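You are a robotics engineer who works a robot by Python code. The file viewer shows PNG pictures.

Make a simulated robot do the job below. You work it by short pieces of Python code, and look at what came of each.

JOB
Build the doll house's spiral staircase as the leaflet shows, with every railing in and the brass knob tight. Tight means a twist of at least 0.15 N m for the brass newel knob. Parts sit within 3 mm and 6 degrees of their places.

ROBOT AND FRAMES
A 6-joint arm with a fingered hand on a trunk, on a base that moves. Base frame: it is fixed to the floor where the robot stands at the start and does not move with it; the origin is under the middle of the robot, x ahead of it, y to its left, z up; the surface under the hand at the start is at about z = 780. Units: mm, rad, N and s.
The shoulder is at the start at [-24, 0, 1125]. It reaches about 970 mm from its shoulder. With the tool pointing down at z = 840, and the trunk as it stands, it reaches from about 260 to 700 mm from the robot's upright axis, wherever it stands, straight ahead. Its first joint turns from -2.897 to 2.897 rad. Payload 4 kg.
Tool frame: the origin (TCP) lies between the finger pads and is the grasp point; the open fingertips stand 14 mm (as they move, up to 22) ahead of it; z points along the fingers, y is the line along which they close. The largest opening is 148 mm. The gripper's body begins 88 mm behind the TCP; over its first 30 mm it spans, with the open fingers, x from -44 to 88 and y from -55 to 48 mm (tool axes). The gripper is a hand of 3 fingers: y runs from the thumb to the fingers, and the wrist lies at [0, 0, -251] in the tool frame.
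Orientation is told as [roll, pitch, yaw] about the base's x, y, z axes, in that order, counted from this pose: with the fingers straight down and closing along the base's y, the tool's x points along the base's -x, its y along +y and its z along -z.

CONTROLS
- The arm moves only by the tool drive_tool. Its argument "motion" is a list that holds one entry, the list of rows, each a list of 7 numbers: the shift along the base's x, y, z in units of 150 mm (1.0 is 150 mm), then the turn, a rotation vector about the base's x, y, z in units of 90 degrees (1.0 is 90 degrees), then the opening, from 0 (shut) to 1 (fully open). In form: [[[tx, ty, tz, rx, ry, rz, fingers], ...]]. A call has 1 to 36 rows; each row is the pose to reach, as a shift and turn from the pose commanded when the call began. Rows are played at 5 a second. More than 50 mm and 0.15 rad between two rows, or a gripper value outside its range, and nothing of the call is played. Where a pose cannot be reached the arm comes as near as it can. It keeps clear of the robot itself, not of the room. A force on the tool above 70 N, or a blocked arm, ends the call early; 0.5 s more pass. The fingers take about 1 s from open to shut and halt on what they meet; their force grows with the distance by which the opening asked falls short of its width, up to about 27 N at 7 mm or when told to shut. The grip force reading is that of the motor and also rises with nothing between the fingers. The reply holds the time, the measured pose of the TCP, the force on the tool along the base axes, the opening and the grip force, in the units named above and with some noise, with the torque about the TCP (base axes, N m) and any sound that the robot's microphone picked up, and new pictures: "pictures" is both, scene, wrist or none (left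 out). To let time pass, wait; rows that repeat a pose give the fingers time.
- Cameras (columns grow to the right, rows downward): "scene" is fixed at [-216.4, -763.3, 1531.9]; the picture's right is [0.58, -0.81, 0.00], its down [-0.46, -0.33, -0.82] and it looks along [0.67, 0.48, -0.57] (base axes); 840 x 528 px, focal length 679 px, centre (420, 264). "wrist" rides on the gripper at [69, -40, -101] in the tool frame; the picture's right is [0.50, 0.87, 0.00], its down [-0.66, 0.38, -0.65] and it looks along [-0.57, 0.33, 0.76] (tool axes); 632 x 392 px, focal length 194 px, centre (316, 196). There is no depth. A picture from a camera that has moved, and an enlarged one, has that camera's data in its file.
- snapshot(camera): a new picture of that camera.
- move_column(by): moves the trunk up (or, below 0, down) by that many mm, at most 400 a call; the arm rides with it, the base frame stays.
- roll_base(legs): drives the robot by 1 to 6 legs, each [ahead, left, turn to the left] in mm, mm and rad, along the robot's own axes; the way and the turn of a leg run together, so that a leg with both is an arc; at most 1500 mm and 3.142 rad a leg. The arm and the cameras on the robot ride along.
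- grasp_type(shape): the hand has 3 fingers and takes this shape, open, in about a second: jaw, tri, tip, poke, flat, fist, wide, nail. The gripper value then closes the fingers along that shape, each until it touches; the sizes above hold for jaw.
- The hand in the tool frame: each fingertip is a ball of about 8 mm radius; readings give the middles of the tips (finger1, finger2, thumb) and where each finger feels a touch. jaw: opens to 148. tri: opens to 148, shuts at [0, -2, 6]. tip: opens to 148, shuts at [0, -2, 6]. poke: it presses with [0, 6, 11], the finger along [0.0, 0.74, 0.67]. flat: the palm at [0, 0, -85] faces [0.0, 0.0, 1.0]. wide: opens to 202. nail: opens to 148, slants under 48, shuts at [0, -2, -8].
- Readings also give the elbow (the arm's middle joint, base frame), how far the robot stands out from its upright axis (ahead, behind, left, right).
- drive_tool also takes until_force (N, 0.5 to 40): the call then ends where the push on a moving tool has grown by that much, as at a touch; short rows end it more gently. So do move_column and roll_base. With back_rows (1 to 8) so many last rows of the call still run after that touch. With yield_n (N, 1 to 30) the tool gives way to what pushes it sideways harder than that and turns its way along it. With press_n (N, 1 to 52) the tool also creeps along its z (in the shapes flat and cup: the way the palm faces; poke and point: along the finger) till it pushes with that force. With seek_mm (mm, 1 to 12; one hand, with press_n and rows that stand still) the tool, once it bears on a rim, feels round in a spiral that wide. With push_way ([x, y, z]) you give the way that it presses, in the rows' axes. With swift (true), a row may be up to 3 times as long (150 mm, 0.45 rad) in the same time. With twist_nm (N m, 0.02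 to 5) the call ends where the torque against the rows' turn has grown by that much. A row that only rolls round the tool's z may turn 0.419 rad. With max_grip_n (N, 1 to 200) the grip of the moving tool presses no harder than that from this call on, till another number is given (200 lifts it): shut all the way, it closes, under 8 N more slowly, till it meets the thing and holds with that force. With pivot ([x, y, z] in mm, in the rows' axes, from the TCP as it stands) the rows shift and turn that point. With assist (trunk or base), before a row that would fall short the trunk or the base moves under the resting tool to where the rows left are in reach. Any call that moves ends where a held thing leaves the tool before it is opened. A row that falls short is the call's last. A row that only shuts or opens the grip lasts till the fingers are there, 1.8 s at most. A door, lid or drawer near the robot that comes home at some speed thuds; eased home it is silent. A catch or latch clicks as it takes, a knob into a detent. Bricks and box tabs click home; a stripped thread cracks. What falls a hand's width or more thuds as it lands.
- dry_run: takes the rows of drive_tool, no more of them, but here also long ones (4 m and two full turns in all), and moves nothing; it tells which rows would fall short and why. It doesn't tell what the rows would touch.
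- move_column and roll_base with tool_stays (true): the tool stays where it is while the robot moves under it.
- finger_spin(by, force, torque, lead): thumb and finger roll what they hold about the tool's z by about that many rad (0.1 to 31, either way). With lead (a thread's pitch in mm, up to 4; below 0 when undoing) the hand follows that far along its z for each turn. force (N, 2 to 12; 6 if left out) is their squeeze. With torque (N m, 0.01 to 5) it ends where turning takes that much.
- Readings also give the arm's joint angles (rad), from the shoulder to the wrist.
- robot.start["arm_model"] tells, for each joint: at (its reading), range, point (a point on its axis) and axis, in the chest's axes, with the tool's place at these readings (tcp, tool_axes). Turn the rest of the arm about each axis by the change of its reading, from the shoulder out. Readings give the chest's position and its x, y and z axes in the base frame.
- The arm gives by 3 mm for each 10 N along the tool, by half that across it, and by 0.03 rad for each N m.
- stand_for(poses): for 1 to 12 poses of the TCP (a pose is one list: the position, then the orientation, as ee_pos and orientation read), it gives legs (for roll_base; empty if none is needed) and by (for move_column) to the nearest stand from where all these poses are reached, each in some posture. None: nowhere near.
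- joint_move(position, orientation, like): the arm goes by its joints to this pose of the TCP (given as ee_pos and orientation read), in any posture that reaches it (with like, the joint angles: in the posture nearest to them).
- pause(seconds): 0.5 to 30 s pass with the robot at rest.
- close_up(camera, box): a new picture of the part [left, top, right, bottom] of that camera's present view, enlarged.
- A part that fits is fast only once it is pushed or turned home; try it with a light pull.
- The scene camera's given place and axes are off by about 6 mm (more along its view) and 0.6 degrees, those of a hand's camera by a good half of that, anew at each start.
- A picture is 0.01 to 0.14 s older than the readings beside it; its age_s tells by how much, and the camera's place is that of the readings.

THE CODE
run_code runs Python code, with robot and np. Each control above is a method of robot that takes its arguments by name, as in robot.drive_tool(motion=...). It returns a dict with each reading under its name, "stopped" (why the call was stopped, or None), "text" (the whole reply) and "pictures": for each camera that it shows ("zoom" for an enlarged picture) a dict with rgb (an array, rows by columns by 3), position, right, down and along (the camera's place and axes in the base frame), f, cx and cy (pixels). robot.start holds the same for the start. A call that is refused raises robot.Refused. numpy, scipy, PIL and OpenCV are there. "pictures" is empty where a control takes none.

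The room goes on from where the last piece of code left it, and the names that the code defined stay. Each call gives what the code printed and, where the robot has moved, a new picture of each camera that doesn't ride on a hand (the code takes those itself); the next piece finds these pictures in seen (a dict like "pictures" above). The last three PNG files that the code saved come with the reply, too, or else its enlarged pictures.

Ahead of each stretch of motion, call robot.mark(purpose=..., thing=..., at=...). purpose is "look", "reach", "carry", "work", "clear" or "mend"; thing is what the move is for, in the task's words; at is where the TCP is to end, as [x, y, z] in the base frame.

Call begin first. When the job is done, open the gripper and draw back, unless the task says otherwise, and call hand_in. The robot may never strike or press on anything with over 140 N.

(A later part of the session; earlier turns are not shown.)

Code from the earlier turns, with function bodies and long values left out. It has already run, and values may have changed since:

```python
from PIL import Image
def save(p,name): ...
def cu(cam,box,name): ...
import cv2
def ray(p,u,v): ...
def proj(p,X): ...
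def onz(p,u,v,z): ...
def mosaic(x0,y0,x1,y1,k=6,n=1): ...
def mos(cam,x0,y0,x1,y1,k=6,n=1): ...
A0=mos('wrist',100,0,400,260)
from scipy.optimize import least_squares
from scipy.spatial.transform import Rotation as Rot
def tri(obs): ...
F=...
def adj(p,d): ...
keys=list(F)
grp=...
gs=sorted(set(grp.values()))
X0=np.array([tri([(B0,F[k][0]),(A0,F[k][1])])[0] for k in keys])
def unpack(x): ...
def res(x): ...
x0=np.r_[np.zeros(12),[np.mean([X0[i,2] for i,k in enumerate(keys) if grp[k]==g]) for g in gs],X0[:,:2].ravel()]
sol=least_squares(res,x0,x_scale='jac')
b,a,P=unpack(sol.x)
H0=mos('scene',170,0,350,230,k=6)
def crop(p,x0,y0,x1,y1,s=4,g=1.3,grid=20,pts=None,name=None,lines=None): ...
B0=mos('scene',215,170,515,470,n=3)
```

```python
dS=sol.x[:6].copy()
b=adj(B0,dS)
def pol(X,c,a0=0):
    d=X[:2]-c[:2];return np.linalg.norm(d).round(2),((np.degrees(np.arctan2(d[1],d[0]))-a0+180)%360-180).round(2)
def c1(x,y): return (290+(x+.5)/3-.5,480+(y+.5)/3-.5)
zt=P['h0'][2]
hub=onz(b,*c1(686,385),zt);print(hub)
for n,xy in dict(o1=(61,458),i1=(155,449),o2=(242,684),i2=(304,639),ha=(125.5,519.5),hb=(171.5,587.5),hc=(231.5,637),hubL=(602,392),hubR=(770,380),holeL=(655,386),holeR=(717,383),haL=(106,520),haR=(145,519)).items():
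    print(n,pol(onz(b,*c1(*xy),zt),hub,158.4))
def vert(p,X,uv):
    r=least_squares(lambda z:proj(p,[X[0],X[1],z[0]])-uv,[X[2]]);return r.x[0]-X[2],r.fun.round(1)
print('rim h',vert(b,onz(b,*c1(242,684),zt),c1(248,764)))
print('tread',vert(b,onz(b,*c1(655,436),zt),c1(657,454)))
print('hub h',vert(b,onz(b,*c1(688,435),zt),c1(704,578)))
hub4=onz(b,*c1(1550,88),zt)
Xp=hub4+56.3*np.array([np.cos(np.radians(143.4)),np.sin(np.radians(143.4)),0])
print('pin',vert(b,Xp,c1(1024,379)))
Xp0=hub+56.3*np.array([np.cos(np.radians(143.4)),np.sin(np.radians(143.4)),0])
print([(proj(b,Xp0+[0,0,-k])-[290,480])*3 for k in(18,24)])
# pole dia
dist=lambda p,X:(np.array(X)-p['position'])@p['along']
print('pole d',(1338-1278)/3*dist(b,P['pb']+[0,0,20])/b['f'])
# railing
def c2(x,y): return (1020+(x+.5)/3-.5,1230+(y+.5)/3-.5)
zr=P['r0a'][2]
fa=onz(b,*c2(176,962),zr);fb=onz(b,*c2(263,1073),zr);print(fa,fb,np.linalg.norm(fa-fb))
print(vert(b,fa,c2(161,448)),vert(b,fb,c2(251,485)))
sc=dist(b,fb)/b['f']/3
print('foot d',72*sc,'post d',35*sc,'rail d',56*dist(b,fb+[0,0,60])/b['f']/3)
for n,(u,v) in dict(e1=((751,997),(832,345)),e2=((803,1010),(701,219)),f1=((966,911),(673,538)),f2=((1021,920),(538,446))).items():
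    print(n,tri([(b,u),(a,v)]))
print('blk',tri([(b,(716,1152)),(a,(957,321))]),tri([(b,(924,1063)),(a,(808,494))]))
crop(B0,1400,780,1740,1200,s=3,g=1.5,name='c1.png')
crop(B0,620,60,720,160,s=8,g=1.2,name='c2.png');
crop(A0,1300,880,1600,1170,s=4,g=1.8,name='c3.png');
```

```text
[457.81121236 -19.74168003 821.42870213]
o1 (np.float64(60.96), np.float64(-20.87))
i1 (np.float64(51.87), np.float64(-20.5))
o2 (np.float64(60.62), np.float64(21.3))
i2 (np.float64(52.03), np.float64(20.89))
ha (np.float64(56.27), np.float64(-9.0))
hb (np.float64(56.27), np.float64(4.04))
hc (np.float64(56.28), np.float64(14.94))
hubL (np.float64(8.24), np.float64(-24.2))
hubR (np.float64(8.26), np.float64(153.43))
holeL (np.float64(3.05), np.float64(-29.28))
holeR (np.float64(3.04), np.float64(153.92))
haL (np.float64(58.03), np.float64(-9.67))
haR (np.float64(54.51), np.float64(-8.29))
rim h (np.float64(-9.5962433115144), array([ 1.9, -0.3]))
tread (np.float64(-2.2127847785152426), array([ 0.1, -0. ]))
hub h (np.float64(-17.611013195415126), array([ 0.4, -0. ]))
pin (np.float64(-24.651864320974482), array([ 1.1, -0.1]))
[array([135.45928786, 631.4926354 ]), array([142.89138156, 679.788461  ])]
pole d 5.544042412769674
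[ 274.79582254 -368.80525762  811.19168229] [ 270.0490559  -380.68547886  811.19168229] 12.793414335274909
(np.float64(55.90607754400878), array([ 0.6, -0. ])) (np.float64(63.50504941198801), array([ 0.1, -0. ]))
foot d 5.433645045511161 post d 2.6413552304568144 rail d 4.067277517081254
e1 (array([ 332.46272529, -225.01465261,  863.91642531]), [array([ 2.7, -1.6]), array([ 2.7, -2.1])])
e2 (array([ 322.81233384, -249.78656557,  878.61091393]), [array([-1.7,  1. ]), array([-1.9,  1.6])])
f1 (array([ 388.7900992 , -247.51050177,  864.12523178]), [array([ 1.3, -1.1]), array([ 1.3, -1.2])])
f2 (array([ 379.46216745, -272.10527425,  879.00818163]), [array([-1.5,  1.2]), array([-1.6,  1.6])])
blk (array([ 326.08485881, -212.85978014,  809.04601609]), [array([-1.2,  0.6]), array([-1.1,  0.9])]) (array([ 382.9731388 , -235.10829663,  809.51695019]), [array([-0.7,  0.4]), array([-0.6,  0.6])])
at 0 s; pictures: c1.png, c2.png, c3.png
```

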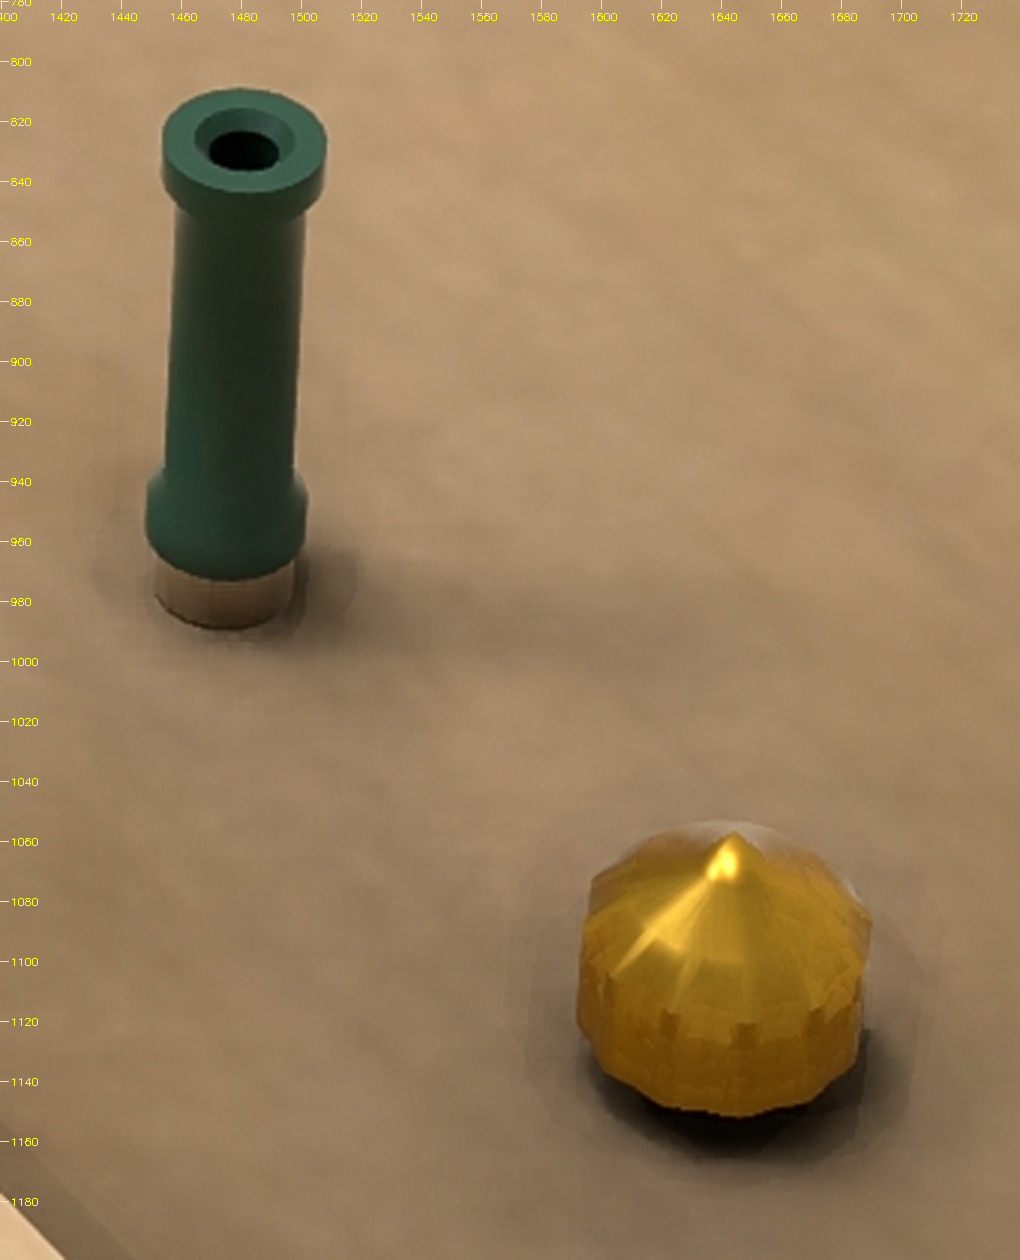

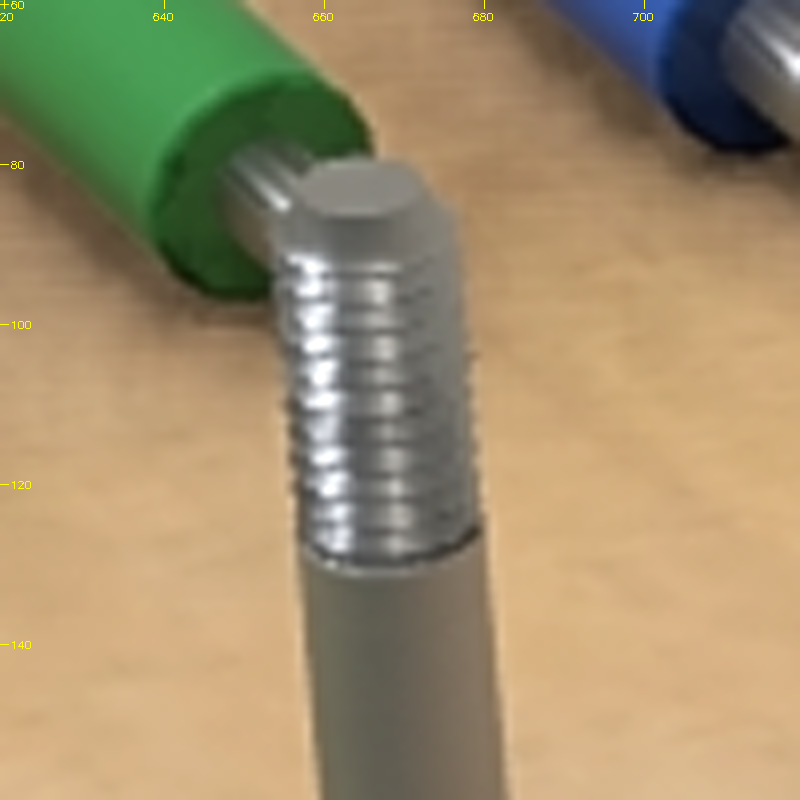

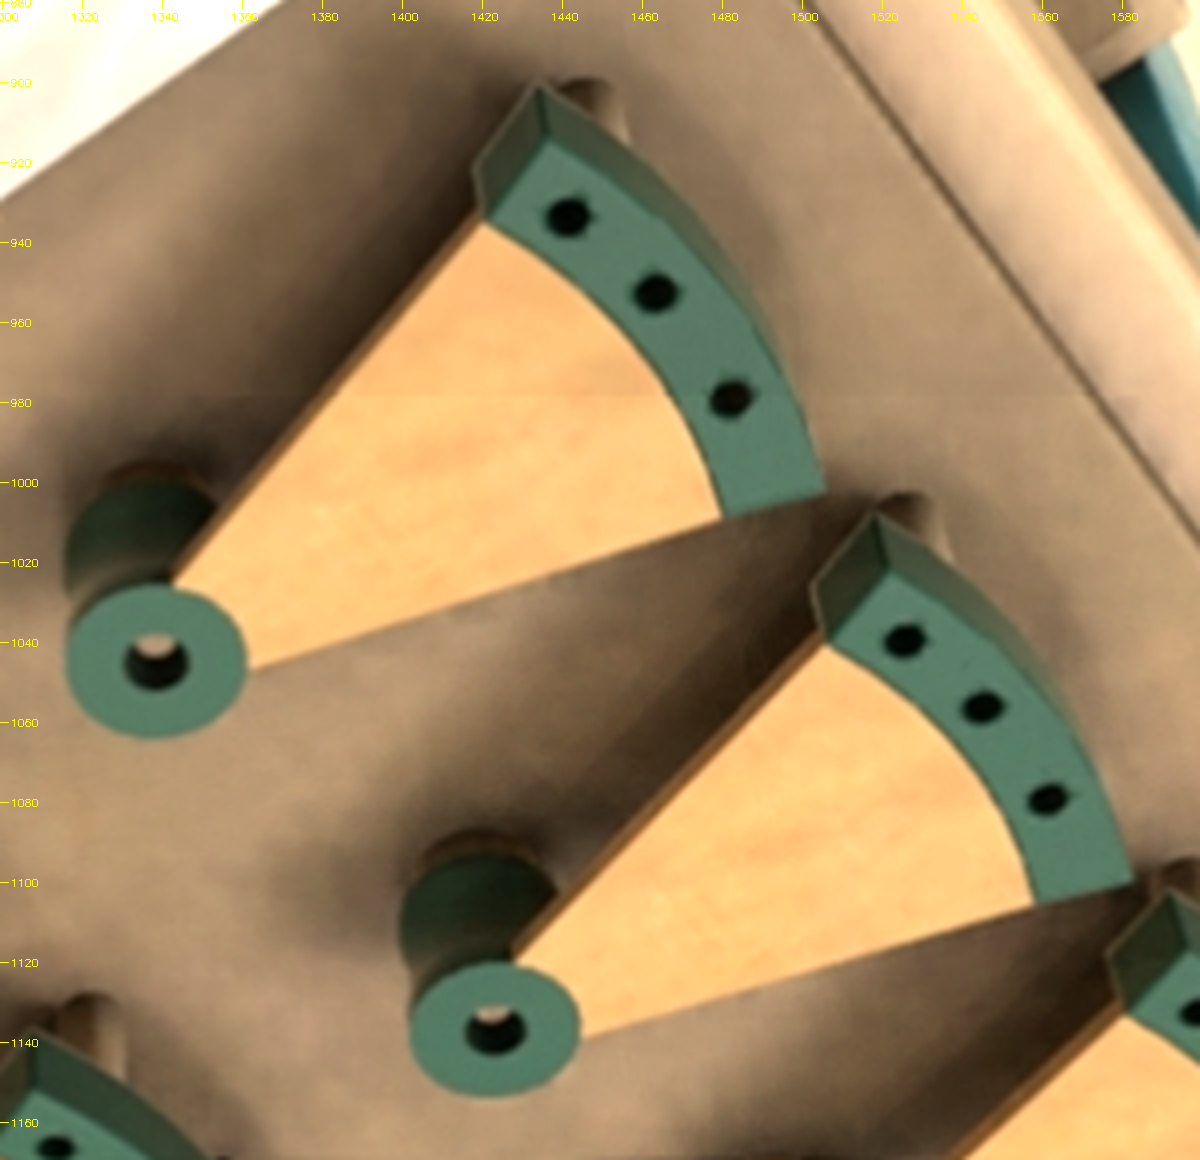

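```python
import time
R0=np.diag([-1.,1,-1])
def Rof(o): return Rot.from_euler('xyz',o).as_matrix()@R0
def oof(Rm): return Rot.from_matrix(Rm@R0).as_euler('xyz')
def Rz(d): return Rot.from_euler('z',d,degrees=True).as_matrix()
def uv(d): return np.array([np.cos(np.radians(d)),np.sin(np.radians(d)),0])
def Rstep(ang,t=7):
    u=uv(ang);t=np.radians(t);z=-np.cos(t)*np.array([0,0,1.])-np.sin(t)*u;y=-np.cos(t)*u+np.sin(t)*np.array([0,0,1.])
    return np.c_[np.cross(y,z),y,z]
for i in range(4):
    r=robot.snapshot(camera='wrist');print(r['text'][:200] if i==0 else '',r.get('ee_pos'),r.get('orientation'),r['pictures']['wrist']['position'])
print(r.keys())
cmd={'p':np.array(robot.start['ee_pos'],float),'R':Rof([0,0,0]),'g':1.0}
def row(p,Rm,g,rv=None):
    if rv is None: rv=Rot.from_matrix(Rm@cmd['R'].T).as_rotvec()
    return [float(v) for v in np.r_[(np.array(p)-cmd['p'])/150,rv/(np.pi/2),g]]
pole=np.array([424,-132.4,813.9])
for k in (0,4,6,7,8,9):
    ang=113.4+30*k
    rows=[]
    # by way of yaw steps
    yaw=ang+90-360
    if k>=8: yaw-=360
    for f in np.linspace(0,1,7)[1:]:
        Rm=Rstep(-90+yaw*f,7*f)
        rows.append(row(cmd['p']+f*(pole+46*uv(ang)+[0,0,265]-cmd['p']),Rm,.3))
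    rows.append(row(pole+46*uv(ang)+[0,0,17.6*(k+1)+6],Rm,.3))
    try:
        r=robot.dry_run(motion=[rows]);print(k,yaw,r['text'])
    except Exception as e: print(k,e)
```

```text
taken None None [ 257.9 -151.  1171.8]
 None None [ 257.9 -151.  1171.8]
 None None [ 257.9 -151.  1171.8]
 None None [ 257.9 -151.  1171.8]
dict_keys(['stopped', 'text', 'taken', 'pictures'])
0 -156.6 every row is in reach
fingertips at the last pose, as now bent (base frame): [[487.0, -100.0, 836.0], [356.0, -156.0, 836.0], [373.0, -16.0, 821.0]]
4 -36.60000000000002 every row is in reach
fingertips at the last pose, as now bent (base frame): [[364.0, -93.0, 906.0], [478.0, -178.0, 906.0], [348.0, -234.0, 891.0]]
6 23.399999999999977 every row is in reach
fingertips at the last pose, as now bent (base frame): [[360.0, -164.0, 942.0], [490.0, -108.0, 942.0], [474.0, -248.0, 927.0]]
7 53.39999999999998 every row is in reach
fingertips at the last pose, as now bent (base frame): [[385.0, -192.0, 959.0], [469.0, -78.0, 959.0], [525.0, -207.0, 944.0]]
8 -276.6 would fall short: row 4, 5, 6, 7 (row 4: joint 6 at its end (1 is at the shoulder); short by 8.0 mm and 1.885 rad; another posture of the arm reaches the last pose; with assist the robot looks for a place from which the rows are in reach)
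fingertips at the last pose, as now bent (base frame): [[420.0, -203.0, 977.0], [436.0, -62.0, 977.0], [549.0, -146.0, 962.0]]
9 -246.60000000000002 would fall short: row 5, 6, 7 (row 5: joint 6 at its end (1 is at the shoulder); short by 6.0 mm and 1.484 rad; another posture of the arm reaches the last pose; with assist the robot looks for a place from which the rows are in reach)
fingertips at the last pose, as now bent (base frame): [[456.0, -195.0, 994.0], [399.0, -65.0, 994.0], [540.0, -82.0, 979.0]]
at 0 s; pictures: scene
```

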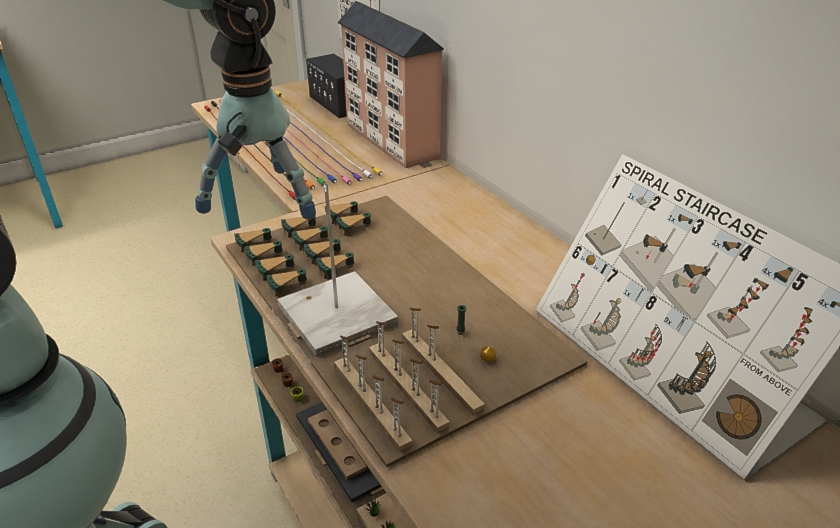

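```python
from scipy.spatial.transform import Slerp
from scipy.interpolate import PchipInterpolator
LOG=[]
def brief(r):
    return ' '.join(f"{k}={r.get(k)}" for k in('stopped','ee_pos','orientation','force','torque','grip_width','gripper_force'))
def rows_of(poses):
    rows=[];prev=np.zeros(3)
    for p,Rm,g in poses:
        rv=Rot.from_matrix(Rm@cmd['R'].T).as_rotvec();n=np.linalg.norm(rv)
        if n>1e-6:
            alt=rv*(1-2*np.pi/n)
            if np.linalg.norm(alt-prev)<np.linalg.norm(rv-prev): rv=alt
        prev=rv;rows.append(row(p,Rm,float(np.clip(g,0,1)),rv))
    return rows
def path(wps,vmax=42,wmax=0.135,nmin=2,ease=True):
    """wps: list of (p,R,g); smooth rows through them"""
    W=[(cmd['p'],cmd['R'],cmd['g'])]+[(np.array(p,float),Rm,g) for p,Rm,g in wps]
    c=[0]
    for i in range(1,len(W)):
        da=Rot.from_matrix(W[i][1]@W[i-1][1].T).magnitude()
        c.append(c[-1]+max(np.linalg.norm(W[i][0]-W[i-1][0])/vmax,da/wmax,abs(W[i][2]-W[i-1][2])/0.25,1e-3))
    c=np.array(c);Pp=PchipInterpolator(c,np.array([w[0] for w in W])) if len(W)>2 else (lambda s:W[0][0]+(W[1][0]-W[0][0])*s/c[-1])
    Sl=Slerp(c,Rot.from_matrix([w[1] for w in W]))
    n=max(nmin,int(np.ceil(c[-1]+(1.5 if ease else 0))))
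    while True:
        w=np.ones(n)
        if ease and n>=3: w[0]=.55;w[-1]=.4
        if ease and n>=6: w[1]=.9;w[-2]=.75
        s=np.minimum(np.cumsum(w)/w.sum()*c[-1],c[-1])
        out=[(np.array(Pp(x)),Sl(x).as_matrix(),float(np.interp(x,c,[q[2] for q in W]))) for x in s]
        al=[W[0]]+out
        if all(np.linalg.norm(al[i+1][0]-al[i][0])<49 and Rot.from_matrix(al[i+1][1]@al[i][1].T).magnitude()<0.147 for i in range(n)): return out
        n+=1
last={}
def play(poses,**kw):
    global last
    for i in range(0,len(poses),36):
        ch=poses[i:i+36]
        r=robot.drive_tool(motion=[rows_of(ch)],**kw);last=r
        if r['stopped'] or any(k in kw for k in('press_n','yield_n','seek_mm')):
            cmd.update(p=np.array(r['ee_pos'],float),R=Rof(r['orientation']),g=ch[-1][2])
        else: cmd.update(p=ch[-1][0].copy(),R=ch[-1][1].copy(),g=ch[-1][2])
        LOG.append(({k:v for k,v in r.items() if k!='pictures'},dict(cmd)))
        if r['stopped']: print('STOPPED',r['stopped']);break
    return r
def go(wps,vmax=42,wmax=0.135,nmin=2,hold=0,**kw):
    ps=path(wps,vmax,wmax,nmin);return play(ps+[ps[-1]]*hold,**kw)
def err(r=None):
    r=r or last
    return (np.array(r['ee_pos'])-cmd['p']).round(2),np.degrees(Rot.from_matrix(Rof(r['orientation'])@cmd['R'].T).as_rotvec()).round(2)
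ang0=158.4
gc=P['h0']+44.7*uv(ang0)
Rg=Rstep(ang0)
pa=gc+[0,0,45]+3*uv(ang0)
robot.mark(purpose='reach',thing='step 1',at=list(map(float,pa)))
r=go([([372,-30,1010],Rstep(ang0+50,4),.45),(pa,Rg,46/148)],hold=2)
print(r['text']);print(err())
A1=mos('wrist',150,60,480,330);save(A1,'w.png')
```

```text
t: 4.0
ee_pos: [413.4, -1.5, 865.8]
orientation: [0.123, 0.0, -1.946]
force: [-0.6, -0.2, 0.2]
mean force: [-0.05, 0.02, -0.3]
torque: [0.01, -0.03, 0.0]
grip_width: 46.9
gripper_force: 0.1
shape: jaw
fingertips: [[27.1, 16.6, 5.5], [-26.0, 15.5, 6.0], [-0.2, -30.7, 6.1]]
joint angles: [-0.026, 0.449, 0.0, 2.155, -0.175, 0.295, 0.565]
elbow: [214.0, 5.7, 1415.7]
joints allow a turn about the tool's z of: [2.443, -3.491]
trunk travel left (down, up): [-275.0, 42.0]
robot x, y, heading: [-1.5, 1.8, -0.0]
stands out: [468.0, 278.0, 354.0, 260.0]
chest position: [-53.9, -0.2, 1128.8]
chest axes: [[0.9912, 0.0, -0.1323], [0.0, 1.0, 0.0], [0.1323, 0.0, 0.9912]]
(array([ 0.08,  0.83, -0.63]), array([-0.02, -0.04,  0.1 ]))
at 4 s; pictures: scene, w.png
```

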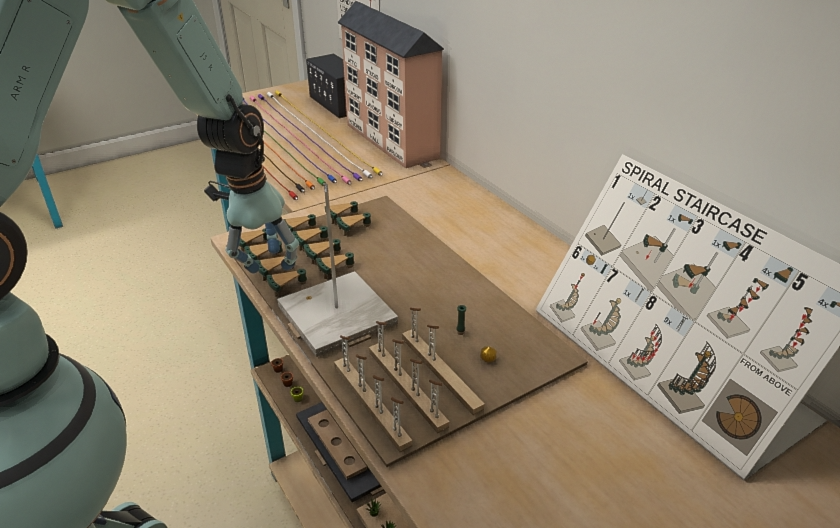

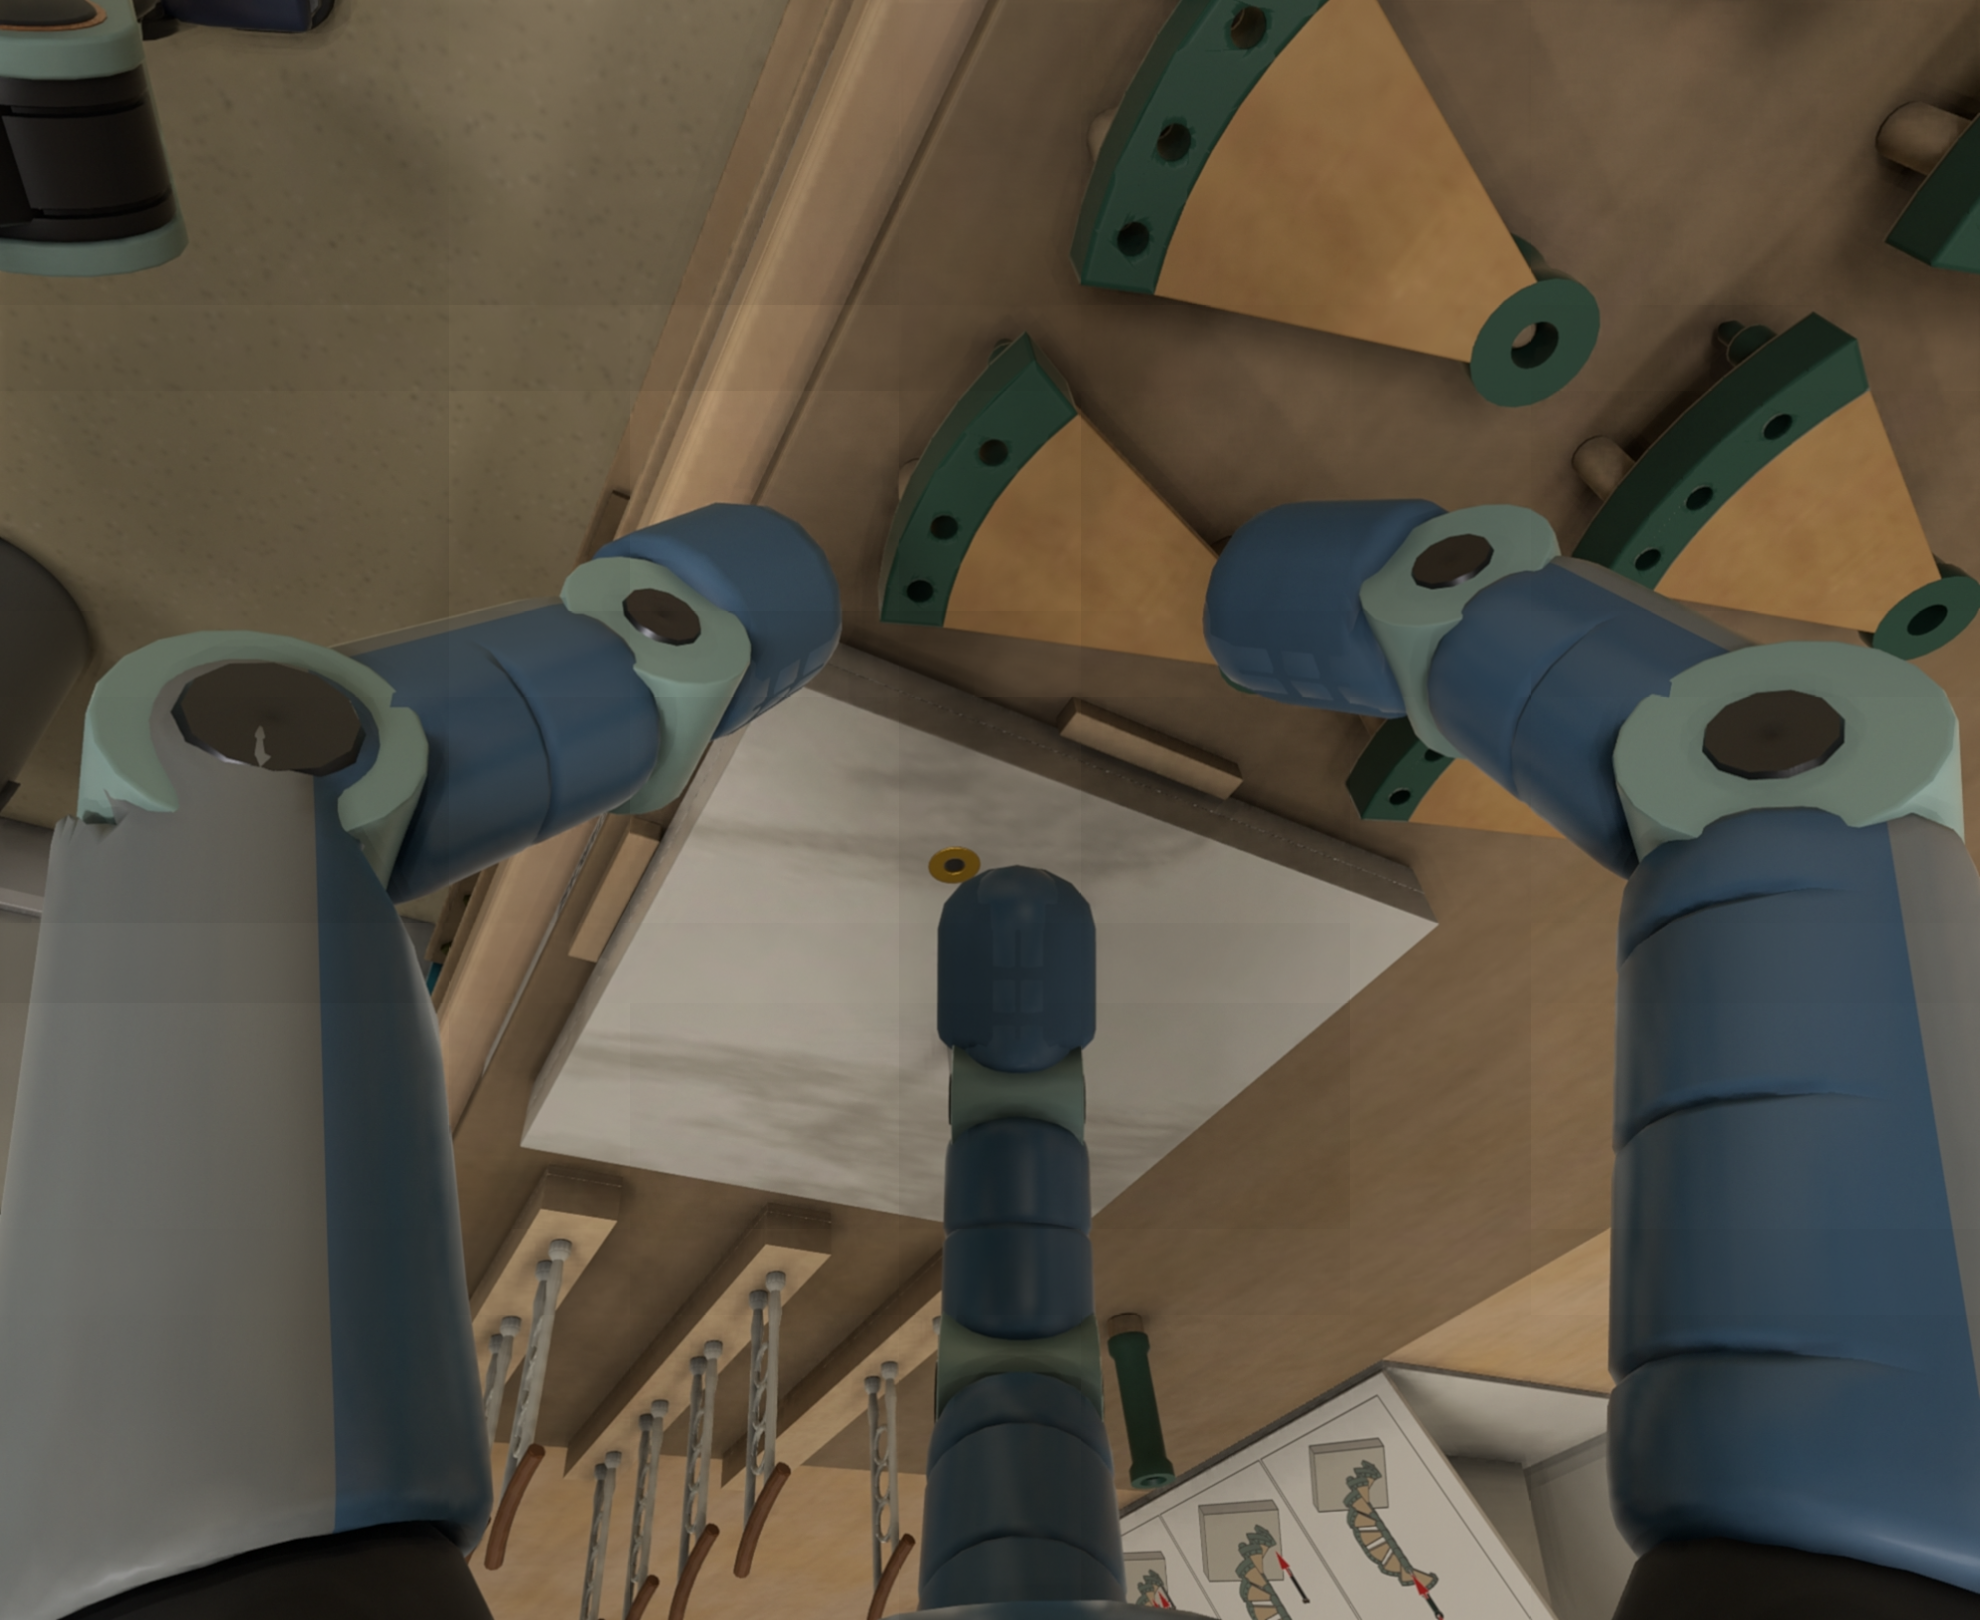

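```python
from scipy.ndimage import map_coordinates,gaussian_filter
def camR(p): return np.c_[p['right'],p['down'],p['along']]
def tag(p,r):
    p['tp']=np.array(r['ee_pos'],float);p['tR']=Rof(r['orientation']);return p
tag(A0,robot.start);tag(A1,last)
for q in (A0,A1): print((q['tR'].T@(q['position']-q['tp'])).round(2),(q['tR'].T@camR(q)).round(4).T.ravel())
def gray(p):
    if 'g' not in p: p['g']=gaussian_filter(p['rgb'].astype(np.float32),(0.8,0.8,0))
    return p['g']
def circ(X,r,n=32,Rm=np.eye(3)):
    t=np.linspace(0,2*np.pi,n,endpoint=False);return np.array(X)+r*np.c_[np.cos(t),np.sin(t),0*t]@Rm.T
def hole(p,c,X,r,guess=None,sr=None,sign=1,Rm=np.eye(3),w=(.2,.7,.1)):
    """centre (px) of a round edge; p picture, c camera estimate"""
    G=gray(p);u0=proj(c,X);E=proj(c,circ(X,r,40,Rm))-u0
    T=np.roll(E,-1,0)-np.roll(E,1,0);N=np.c_[T[:,1],-T[:,0]];N/=np.linalg.norm(N,axis=1)[:,None];N*=np.sign((N*E).sum(1))[:,None]
    u=np.array(guess if guess is not None else u0,float);rad=np.linalg.norm(E,axis=1).mean()
    def samp(Q): return sum(w[k]*map_coordinates(G[...,k],[Q[...,1],Q[...,0]],order=1,mode='nearest') for k in range(3))
    sr=sr or max(3,rad*.6)
    gx,gy=np.meshgrid(np.arange(-sr,sr+.1,1),np.arange(-sr,sr+.1,1));D=np.c_[gx.ravel(),gy.ravel()]
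    Q=u+D[:,None]+E[None];sc=np.clip(sign*(samp(Q+1.5*N)-samp(Q-1.5*N)),-5,25).mean(1);u=u+D[sc.argmax()]
    for it in range(2):
        s=np.arange(-3,3.01,.25)*max(1,rad/15);Q=u+E[:,None]+s[None,:,None]*N[:,None]
        g=sign*(samp(Q+.7*N[:,None])-samp(Q-.7*N[:,None]));j=g.argmax(1);o=s[j];wt=np.sqrt(np.clip(g.max(1),0,15)/15)
        f=least_squares(lambda x:wt*(N@x[:2]+x[2]-o),[0,0,0],loss='soft_l1',f_scale=.4);u=u+f.x[:2]
    return u,sc.max()
# world model
def stepX(hub,ang,r,a,z=0): return np.array(hub)+r*uv(ang+a)+[0,0,z]
HA={'a':-9,'b':4,'c':15}
TRAY=[(0,0),(0,1),(0,2),(0,3),(1,0),(1,1),(1,2),(1,3),(2,2),(2,3)]
hubs0={i:P['h%d'%i] for i in (0,1,2,3,4,5,6,8,9)};hubs0[7]=hubs0[6]+hubs0[6]-hubs0[5]
a1=adj(A1,np.zeros(6))
OBS=[]  # (view,key,uv,sigma)
VIEWS={'S':B0,'A0':A0,'A1':A1}
for k,(u,v) in F.items():
    if k[0]=='h' or k=='pt': continue
    s=3 if k in('knob','pb') or k[0]=='r' else 1
    OBS+= [('S',k,u,s),('A0',k,v,s)]
OBS+=[('S','pt',(664.3,82.8),.7)]
dbg={'S':[],'A0':[],'A1':[]}
for vn,c in(('S',b),('A0',a)):
    for i in range(10):
        for h in 'habc':
            X=hubs0[i] if h=='h' else stepX(hubs0[i],ang0,56.3,HA[h])
            if vn=='S' and((i==7 and h=='h') or (i==9 and h in'ab')): continue
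            u,s=hole(VIEWS[vn],c,X,3.05 if h=='h' else 1.75,sr=4)
            if s>8: OBS.append((vn,f's{i}{h}',u,.5));dbg[vn].append(u)
for k,g in {'s0a':(993,452),'s0b':(944,526),'s0c':(920,591),'s1h':(1535,344),'s1a':(1246,27),'s1b':(1173,142),'s1c':(1133,239),'s5h':(1927,619),'s5a':(1777,426),'s5b':(1699,497),'s5c':(1647,558),'s4c':(1400,797)}.items():
    i=int(k[1]);h=k[2];X=hubs0[i] if h=='h' else stepX(hubs0[i],ang0,56.3,HA[h])
    if h=='h': u,s=hole(A1,a1,X,8.25,guess=g,sr=4,sign=1,w=(1,-.5,0))
    else: u,s=hole(A1,a1,X,1.75,guess=g,sr=4)
    print(k,u.round(1),round(s,1),proj(a1,X).round(1));OBS.append(('A1',k,u,.8));dbg['A1'].append(u)
OBS+=[('A1','brass',(954,865),1),('A1','c2',(1438,924),1),('A1','c4',(521,1146),1)]
crop(A1,850,0,1980,850,s=1,g=1.6,grid=0,pts=dbg['A1'],name='c1.png');crop(A0,860,1340,940,1420,s=8,name='c2.png');
```

```text
[  70.    -39.5  -101.36] [ 0.4987  0.8668 -0.0015 -0.6559  0.3762 -0.6544 -0.5667  0.3273  0.7562]
[  68.87  -41.83 -102.61] [ 5.008e-01  8.655e-01 -6.000e-04 -6.562e-01  3.793e-01 -6.524e-01
 -5.644e-01  3.272e-01  7.580e-01]
s0a [993.1 452.6] 16.2 [952.8 481.4]
s0b [943.8 527.2] 19.6 [904.9 555. ]
s0c [919.5 591. ] 20.4 [882.1 617.6]
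s1h [1534.1  345.1] 18.9 [1492.   375.8]
s1a [1248.5   27.4] 10.3 [1197.6   65.2]
s1b [1173.8  142.3] 13.2 [1125.6  178.1]
s1c [1132.7  238.9] 14.4 [1086.8  273.1]
s5h [1928.   618.4] 17.0 [1890.7  642. ]
s5a [1777.6  426.6] 23.8 [1737.5  453.7]
s5b [1699.1  498.2] 24.1 [1660.6  524.1]
s5c [1647.5  559.6] 24.4 [1610.3  584.4]
s4c [1399.6  797.1] 25.0 [1366.3  817.1]
at 4 s; pictures: c1.png, c2.png
```

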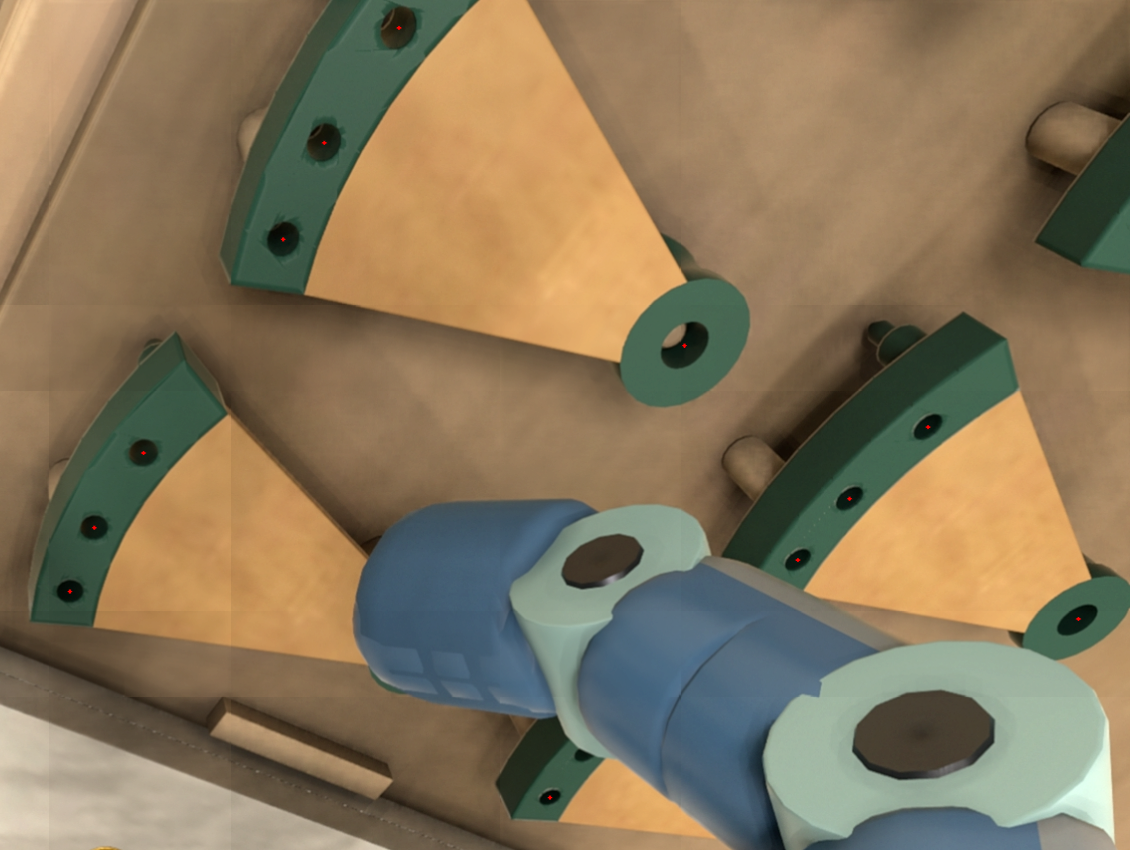

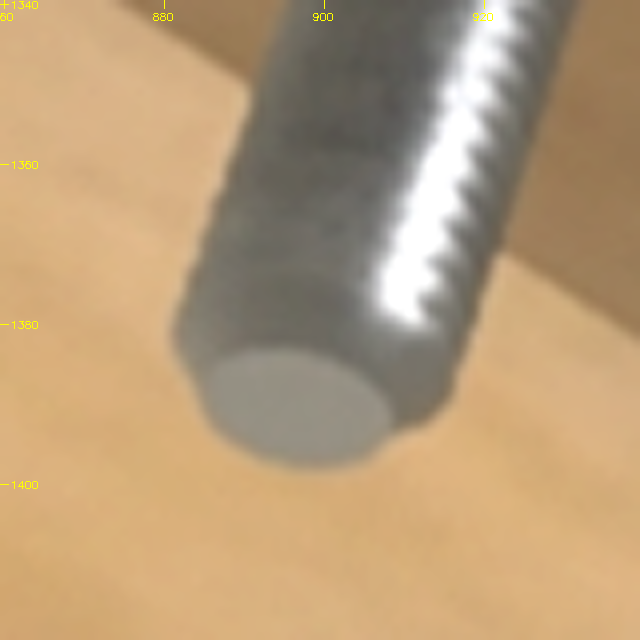

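```python
for i in range(4):
    r=robot.pause(seconds=0.5);q=robot.snapshot(camera='wrist')['pictures']['wrist']
    print(r['ee_pos'],r['orientation'],r['joint angles'],r['elbow'],q['position'],q['right'],q['along'],r['fingertips'][2])
print(cmd['p'])
```

```text
[413.4, -1.5, 866.0] [0.123, 0.0, -1.946] [-0.026, 0.449, 0.0, 2.155, -0.175, 0.295, 0.565] [212.9, 5.5, 1417.7] [388.2  82.4 962.6] [0.9825 0.1522 0.1072] [ 0.1827 -0.6781 -0.7119] [-0.2, -30.7, 6.1]
[413.4, -1.5, 866.0] [0.123, 0.0, -1.946] [-0.026, 0.449, 0.0, 2.155, -0.175, 0.295, 0.565] [212.9, 5.5, 1417.7] [388.2  82.4 962.6] [0.9825 0.1522 0.1071] [ 0.1827 -0.6781 -0.7119] [-0.2, -30.7, 6.1]
[413.4, -1.5, 866.0] [0.123, 0.0, -1.946] [-0.026, 0.449, 0.0, 2.155, -0.175, 0.295, 0.565] [213.9, 4.8, 1418.8] [388.2  82.4 962.6] [0.9825 0.1522 0.1071] [ 0.1827 -0.6781 -0.7119] [-0.2, -30.7, 6.1]
[413.4, -1.5, 866.0] [0.123, 0.0, -1.946] [-0.026, 0.449, 0.0, 2.155, -0.175, 0.295, 0.565] [213.9, 4.8, 1418.8] [388.2  82.4 962.6] [0.9825 0.1522 0.1071] [ 0.1827 -0.6781 -0.7119] [-0.2, -30.7, 6.1]
[413.32165384  -2.33057544 866.42870213]
at 6 s; pictures: scene
```

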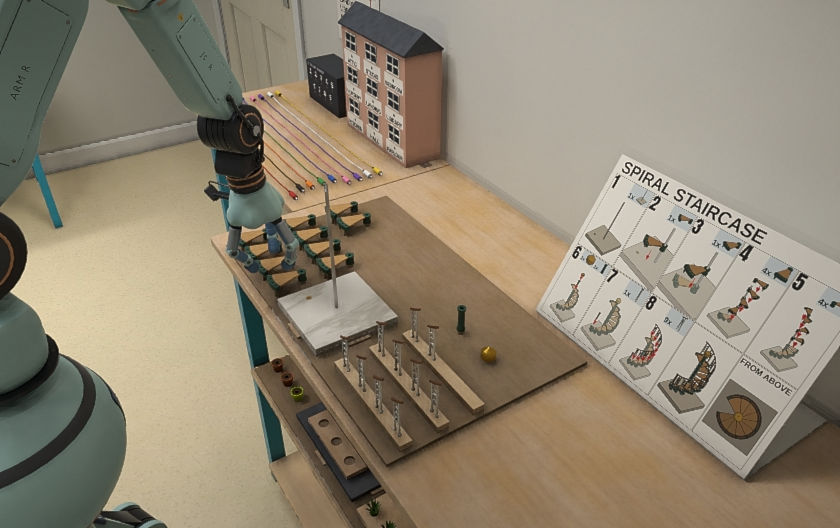

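```python
OBS.append(('A0','pt',(896.8,1390.5),.7))
Tc_p=np.array([69.3,-40,-101.]);_r=np.array([.5,.866,0]);_a=np.array([-.566,.3268,.7569]);_a/=np.linalg.norm(_a);_r=_r-_a*(_r@_a);_r/=np.linalg.norm(_r)
Tc_R=np.c_[_r,np.cross(_a,_r),_a]
def wcam(v,ext,d=np.zeros(6)):
    tR=Rot.from_rotvec(d[3:]).as_matrix()@v['tR'];tp=v['tp']+d[:3]
    Rc=tR@Rot.from_rotvec(ext[3:]).as_matrix()@Tc_R
    return dict(position=tp+tR@(Tc_p+ext[:3]),right=Rc[:,0],down=Rc[:,1],along=Rc[:,2],f=v['f'],cx=v['cx'],cy=v['cy'],tp=tp,tR=tR)
PAR={'dS':dS.copy(),'ext':np.zeros(6),'base':np.array([424,-132.4,813.9,-21.6,150.]),'ph':np.array([235.]),'zt':np.array([821.4]),'Rh':np.array([56.3]),'brass':np.array([56.3,98.3]),'zr':np.array([811.2]),'zm':np.array([795.]),'ptilt':np.zeros(2)}
for i in range(10): PAR[f's{i}']=np.r_[hubs0[i][:2],158.4]
for k in P:
    if k[0]=='r' or k.startswith('mat'): PAR[k]=P[k][:2].copy()
PAR['knob']=P['knob'].copy()
def world(k,Q):
    B=Q['base']
    if k in('c1','c2','c3','c4'): return B[:3]+B[4]/2**.5*uv(B[3]+{'c1':135,'c2':45,'c3':-45,'c4':-135}[k])
    if k=='pb': return B[:3]
    if k=='pt': return B[:3]+[Q['ptilt'][0],Q['ptilt'][1],Q['ph'][0]]
    if k=='brass': return B[:3]+Q['brass'][0]*uv(Q['brass'][1])
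    if k[0]=='s' and k[1].isdigit():
        s=Q[k[:2]];h=np.r_[s[:2],Q['zt']];return h if k[2]=='h' else h+Q['Rh'][0]*uv(s[2]+HA[k[2]])
    if k[0]=='r': return np.r_[Q[k],Q['zr']]
    if k.startswith('mat'): return np.r_[Q[k],Q['zm']]
    return Q[k]
def camof(vn,Q):
    v=VIEWS[vn];return adj(v,Q['dS']) if v['cam']=='scene' else wcam(v,Q['ext'],Q['d'+vn])
def BA(show=True):
    for vn,v in VIEWS.items():
        if v['cam']=='wrist': PAR.setdefault('d'+vn,np.zeros(6))
    ks=list(PAR);idx=np.cumsum([0]+[len(PAR[k]) for k in ks])
    un=lambda x:{k:x[idx[i]:idx[i+1]] for i,k in enumerate(ks)}
    byv={vn:[o for o in OBS if o[0]==vn] for vn in VIEWS}
    def res(x):
        Q=un(x);r=[]
        for vn,os_ in byv.items():
            if os_:
                e=(proj(camof(vn,Q),np.array([world(o[1],Q) for o in os_]))-np.array([o[2] for o in os_]))/np.array([o[3] for o in os_])[:,None]
                r.append((e/(1+(e/2)**2)**.25).ravel())
            if VIEWS[vn]['cam']=='wrist': r.append(Q['d'+vn]/[.6,.6,.6,.002,.002,.002])
        r+=[Q['dS']/[6,6,6,.01,.01,.01],Q['ext']/[3,3,3,.006,.006,.006],Q['ptilt']/.3]
        return np.concatenate(r)
    s=least_squares(res,np.concatenate([PAR[k] for k in ks]),x_scale='jac');Q=un(s.x);PAR.update({k:v.copy() for k,v in Q.items()})
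    sd=un(np.sqrt(np.diag(np.linalg.pinv(s.jac.T@s.jac))))
    if show:
        print('cost',s.cost,len(s.fun))
        for k in ks:
            if k[0]!='r' and not k.startswith('mat'): print(k,PAR[k].round(4 if k[0] in'de' else 2),'+-',sd[k].round(3))
        for o in OBS:
            e=proj(camof(o[0],Q),world(o[1],Q))-o[2]
            if np.abs(e).max()>2.5*o[3]: print(o[:2],e.round(1))
np.set_printoptions(suppress=True,linewidth=160)
BA()
```

```text
cost 17.213773299584386 282
dS [-4.1501 -5.7125  3.9887 -0.0081  0.0062  0.0001] +- [3.563 3.57  3.043 0.001 0.001 0.004]
ext [-2.9716 -0.771   0.7766  0.0051  0.0026  0.0023] +- [0.796 0.861 2.701 0.002 0.002 0.004]
base [ 428.28 -133.94  808.27  -21.71  150.98] +- [0.609 0.604 2.975 0.238 0.553]
ph [237.73] +- [0.853]
zt [815.53] +- [2.964]
Rh [56.86] +- [0.211]
brass [56.8  98.22] +- [0.291 0.296]
zr [805.31] +- [3.013]
zm [788.77] +- [3.18]
ptilt [-0.04  0.09] +- [0.254 0.232]
s0 [462.96 -19.9  158.35] +- [0.672 0.653 0.275]
s1 [483.18  30.92 158.24] +- [0.803 0.759 0.244]
s2 [503.43  81.87 158.29] +- [0.971 0.921 0.299]
s3 [523.66 132.74 158.25] +- [1.154 1.092 0.308]
s4 [553.7  -56.15 158.28] +- [0.821 0.836 0.285]
s5 [573.99  -5.1  158.41] +- [0.929 0.927 0.251]
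s6 [594.19  45.68 158.25] +- [1.074 1.072 0.302]
s7 [614.38  96.53 158.18] +- [1.241 1.237 0.356]
s8 [684.88   9.51 158.21] +- [1.285 1.318 0.305]
s9 [705.12  60.4  158.22] +- [1.43  1.452 0.325]
knob [ 487.   -398.24  814.78] +- [1.606 1.412 3.121]
dA0 [ 0.124   0.0189 -0.3654 -0.0002  0.0005  0.0006] +- [0.595 0.594 0.543 0.002 0.002 0.001]
dA1 [-0.0824  0.0382  0.3256  0.0001  0.0003 -0.0008] +- [0.596 0.594 0.55  0.002 0.002 0.001]
('A0', 'c4') [-2.6  1.3]
at 6 s; pictures: none, as the robot has not moved
```

```python
def ballsil(c,X,r):
    d=X-c['position'];L=np.linalg.norm(d);d/=L;e1=np.cross(d,[0,0,1]);e1/=np.linalg.norm(e1);e2=np.cross(d,e1)
    return proj(c,circ(X,r*L/np.sqrt(L*L-r*r),48,np.c_[e1,e2,d])[list(range(48))+[0]])
tips0=np.array(robot.start['fingertips']);tips1=np.array(last['fingertips'])
S1=mos('scene',215,190,330,300)
c=camof('A1',PAR);crop(A1,550,450,1600,1150,s=1,g=1.6,grid=100,lines=[ballsil(c,c['tp']+c['tR']@t,8) for t in tips1],name='c1.png')
cs=adj(S1,PAR['dS']);crop(S1,0,100,690,660,s=2,g=1.4,grid=50,lines=[ballsil(cs,c['tp']+c['tR']@t,8) for t in tips1],name='c2.png')
c=camof('A0',PAR);cs=adj(H0,PAR['dS']);crop(H0,100,900,950,1380,s=2,g=1.4,grid=50,lines=[ballsil(cs,c['tp']+c['tR']@t,8) for t in tips0],name='c3.png');
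```

```text
at 6 s; pictures: c1.png, c2.png, c3.png
```

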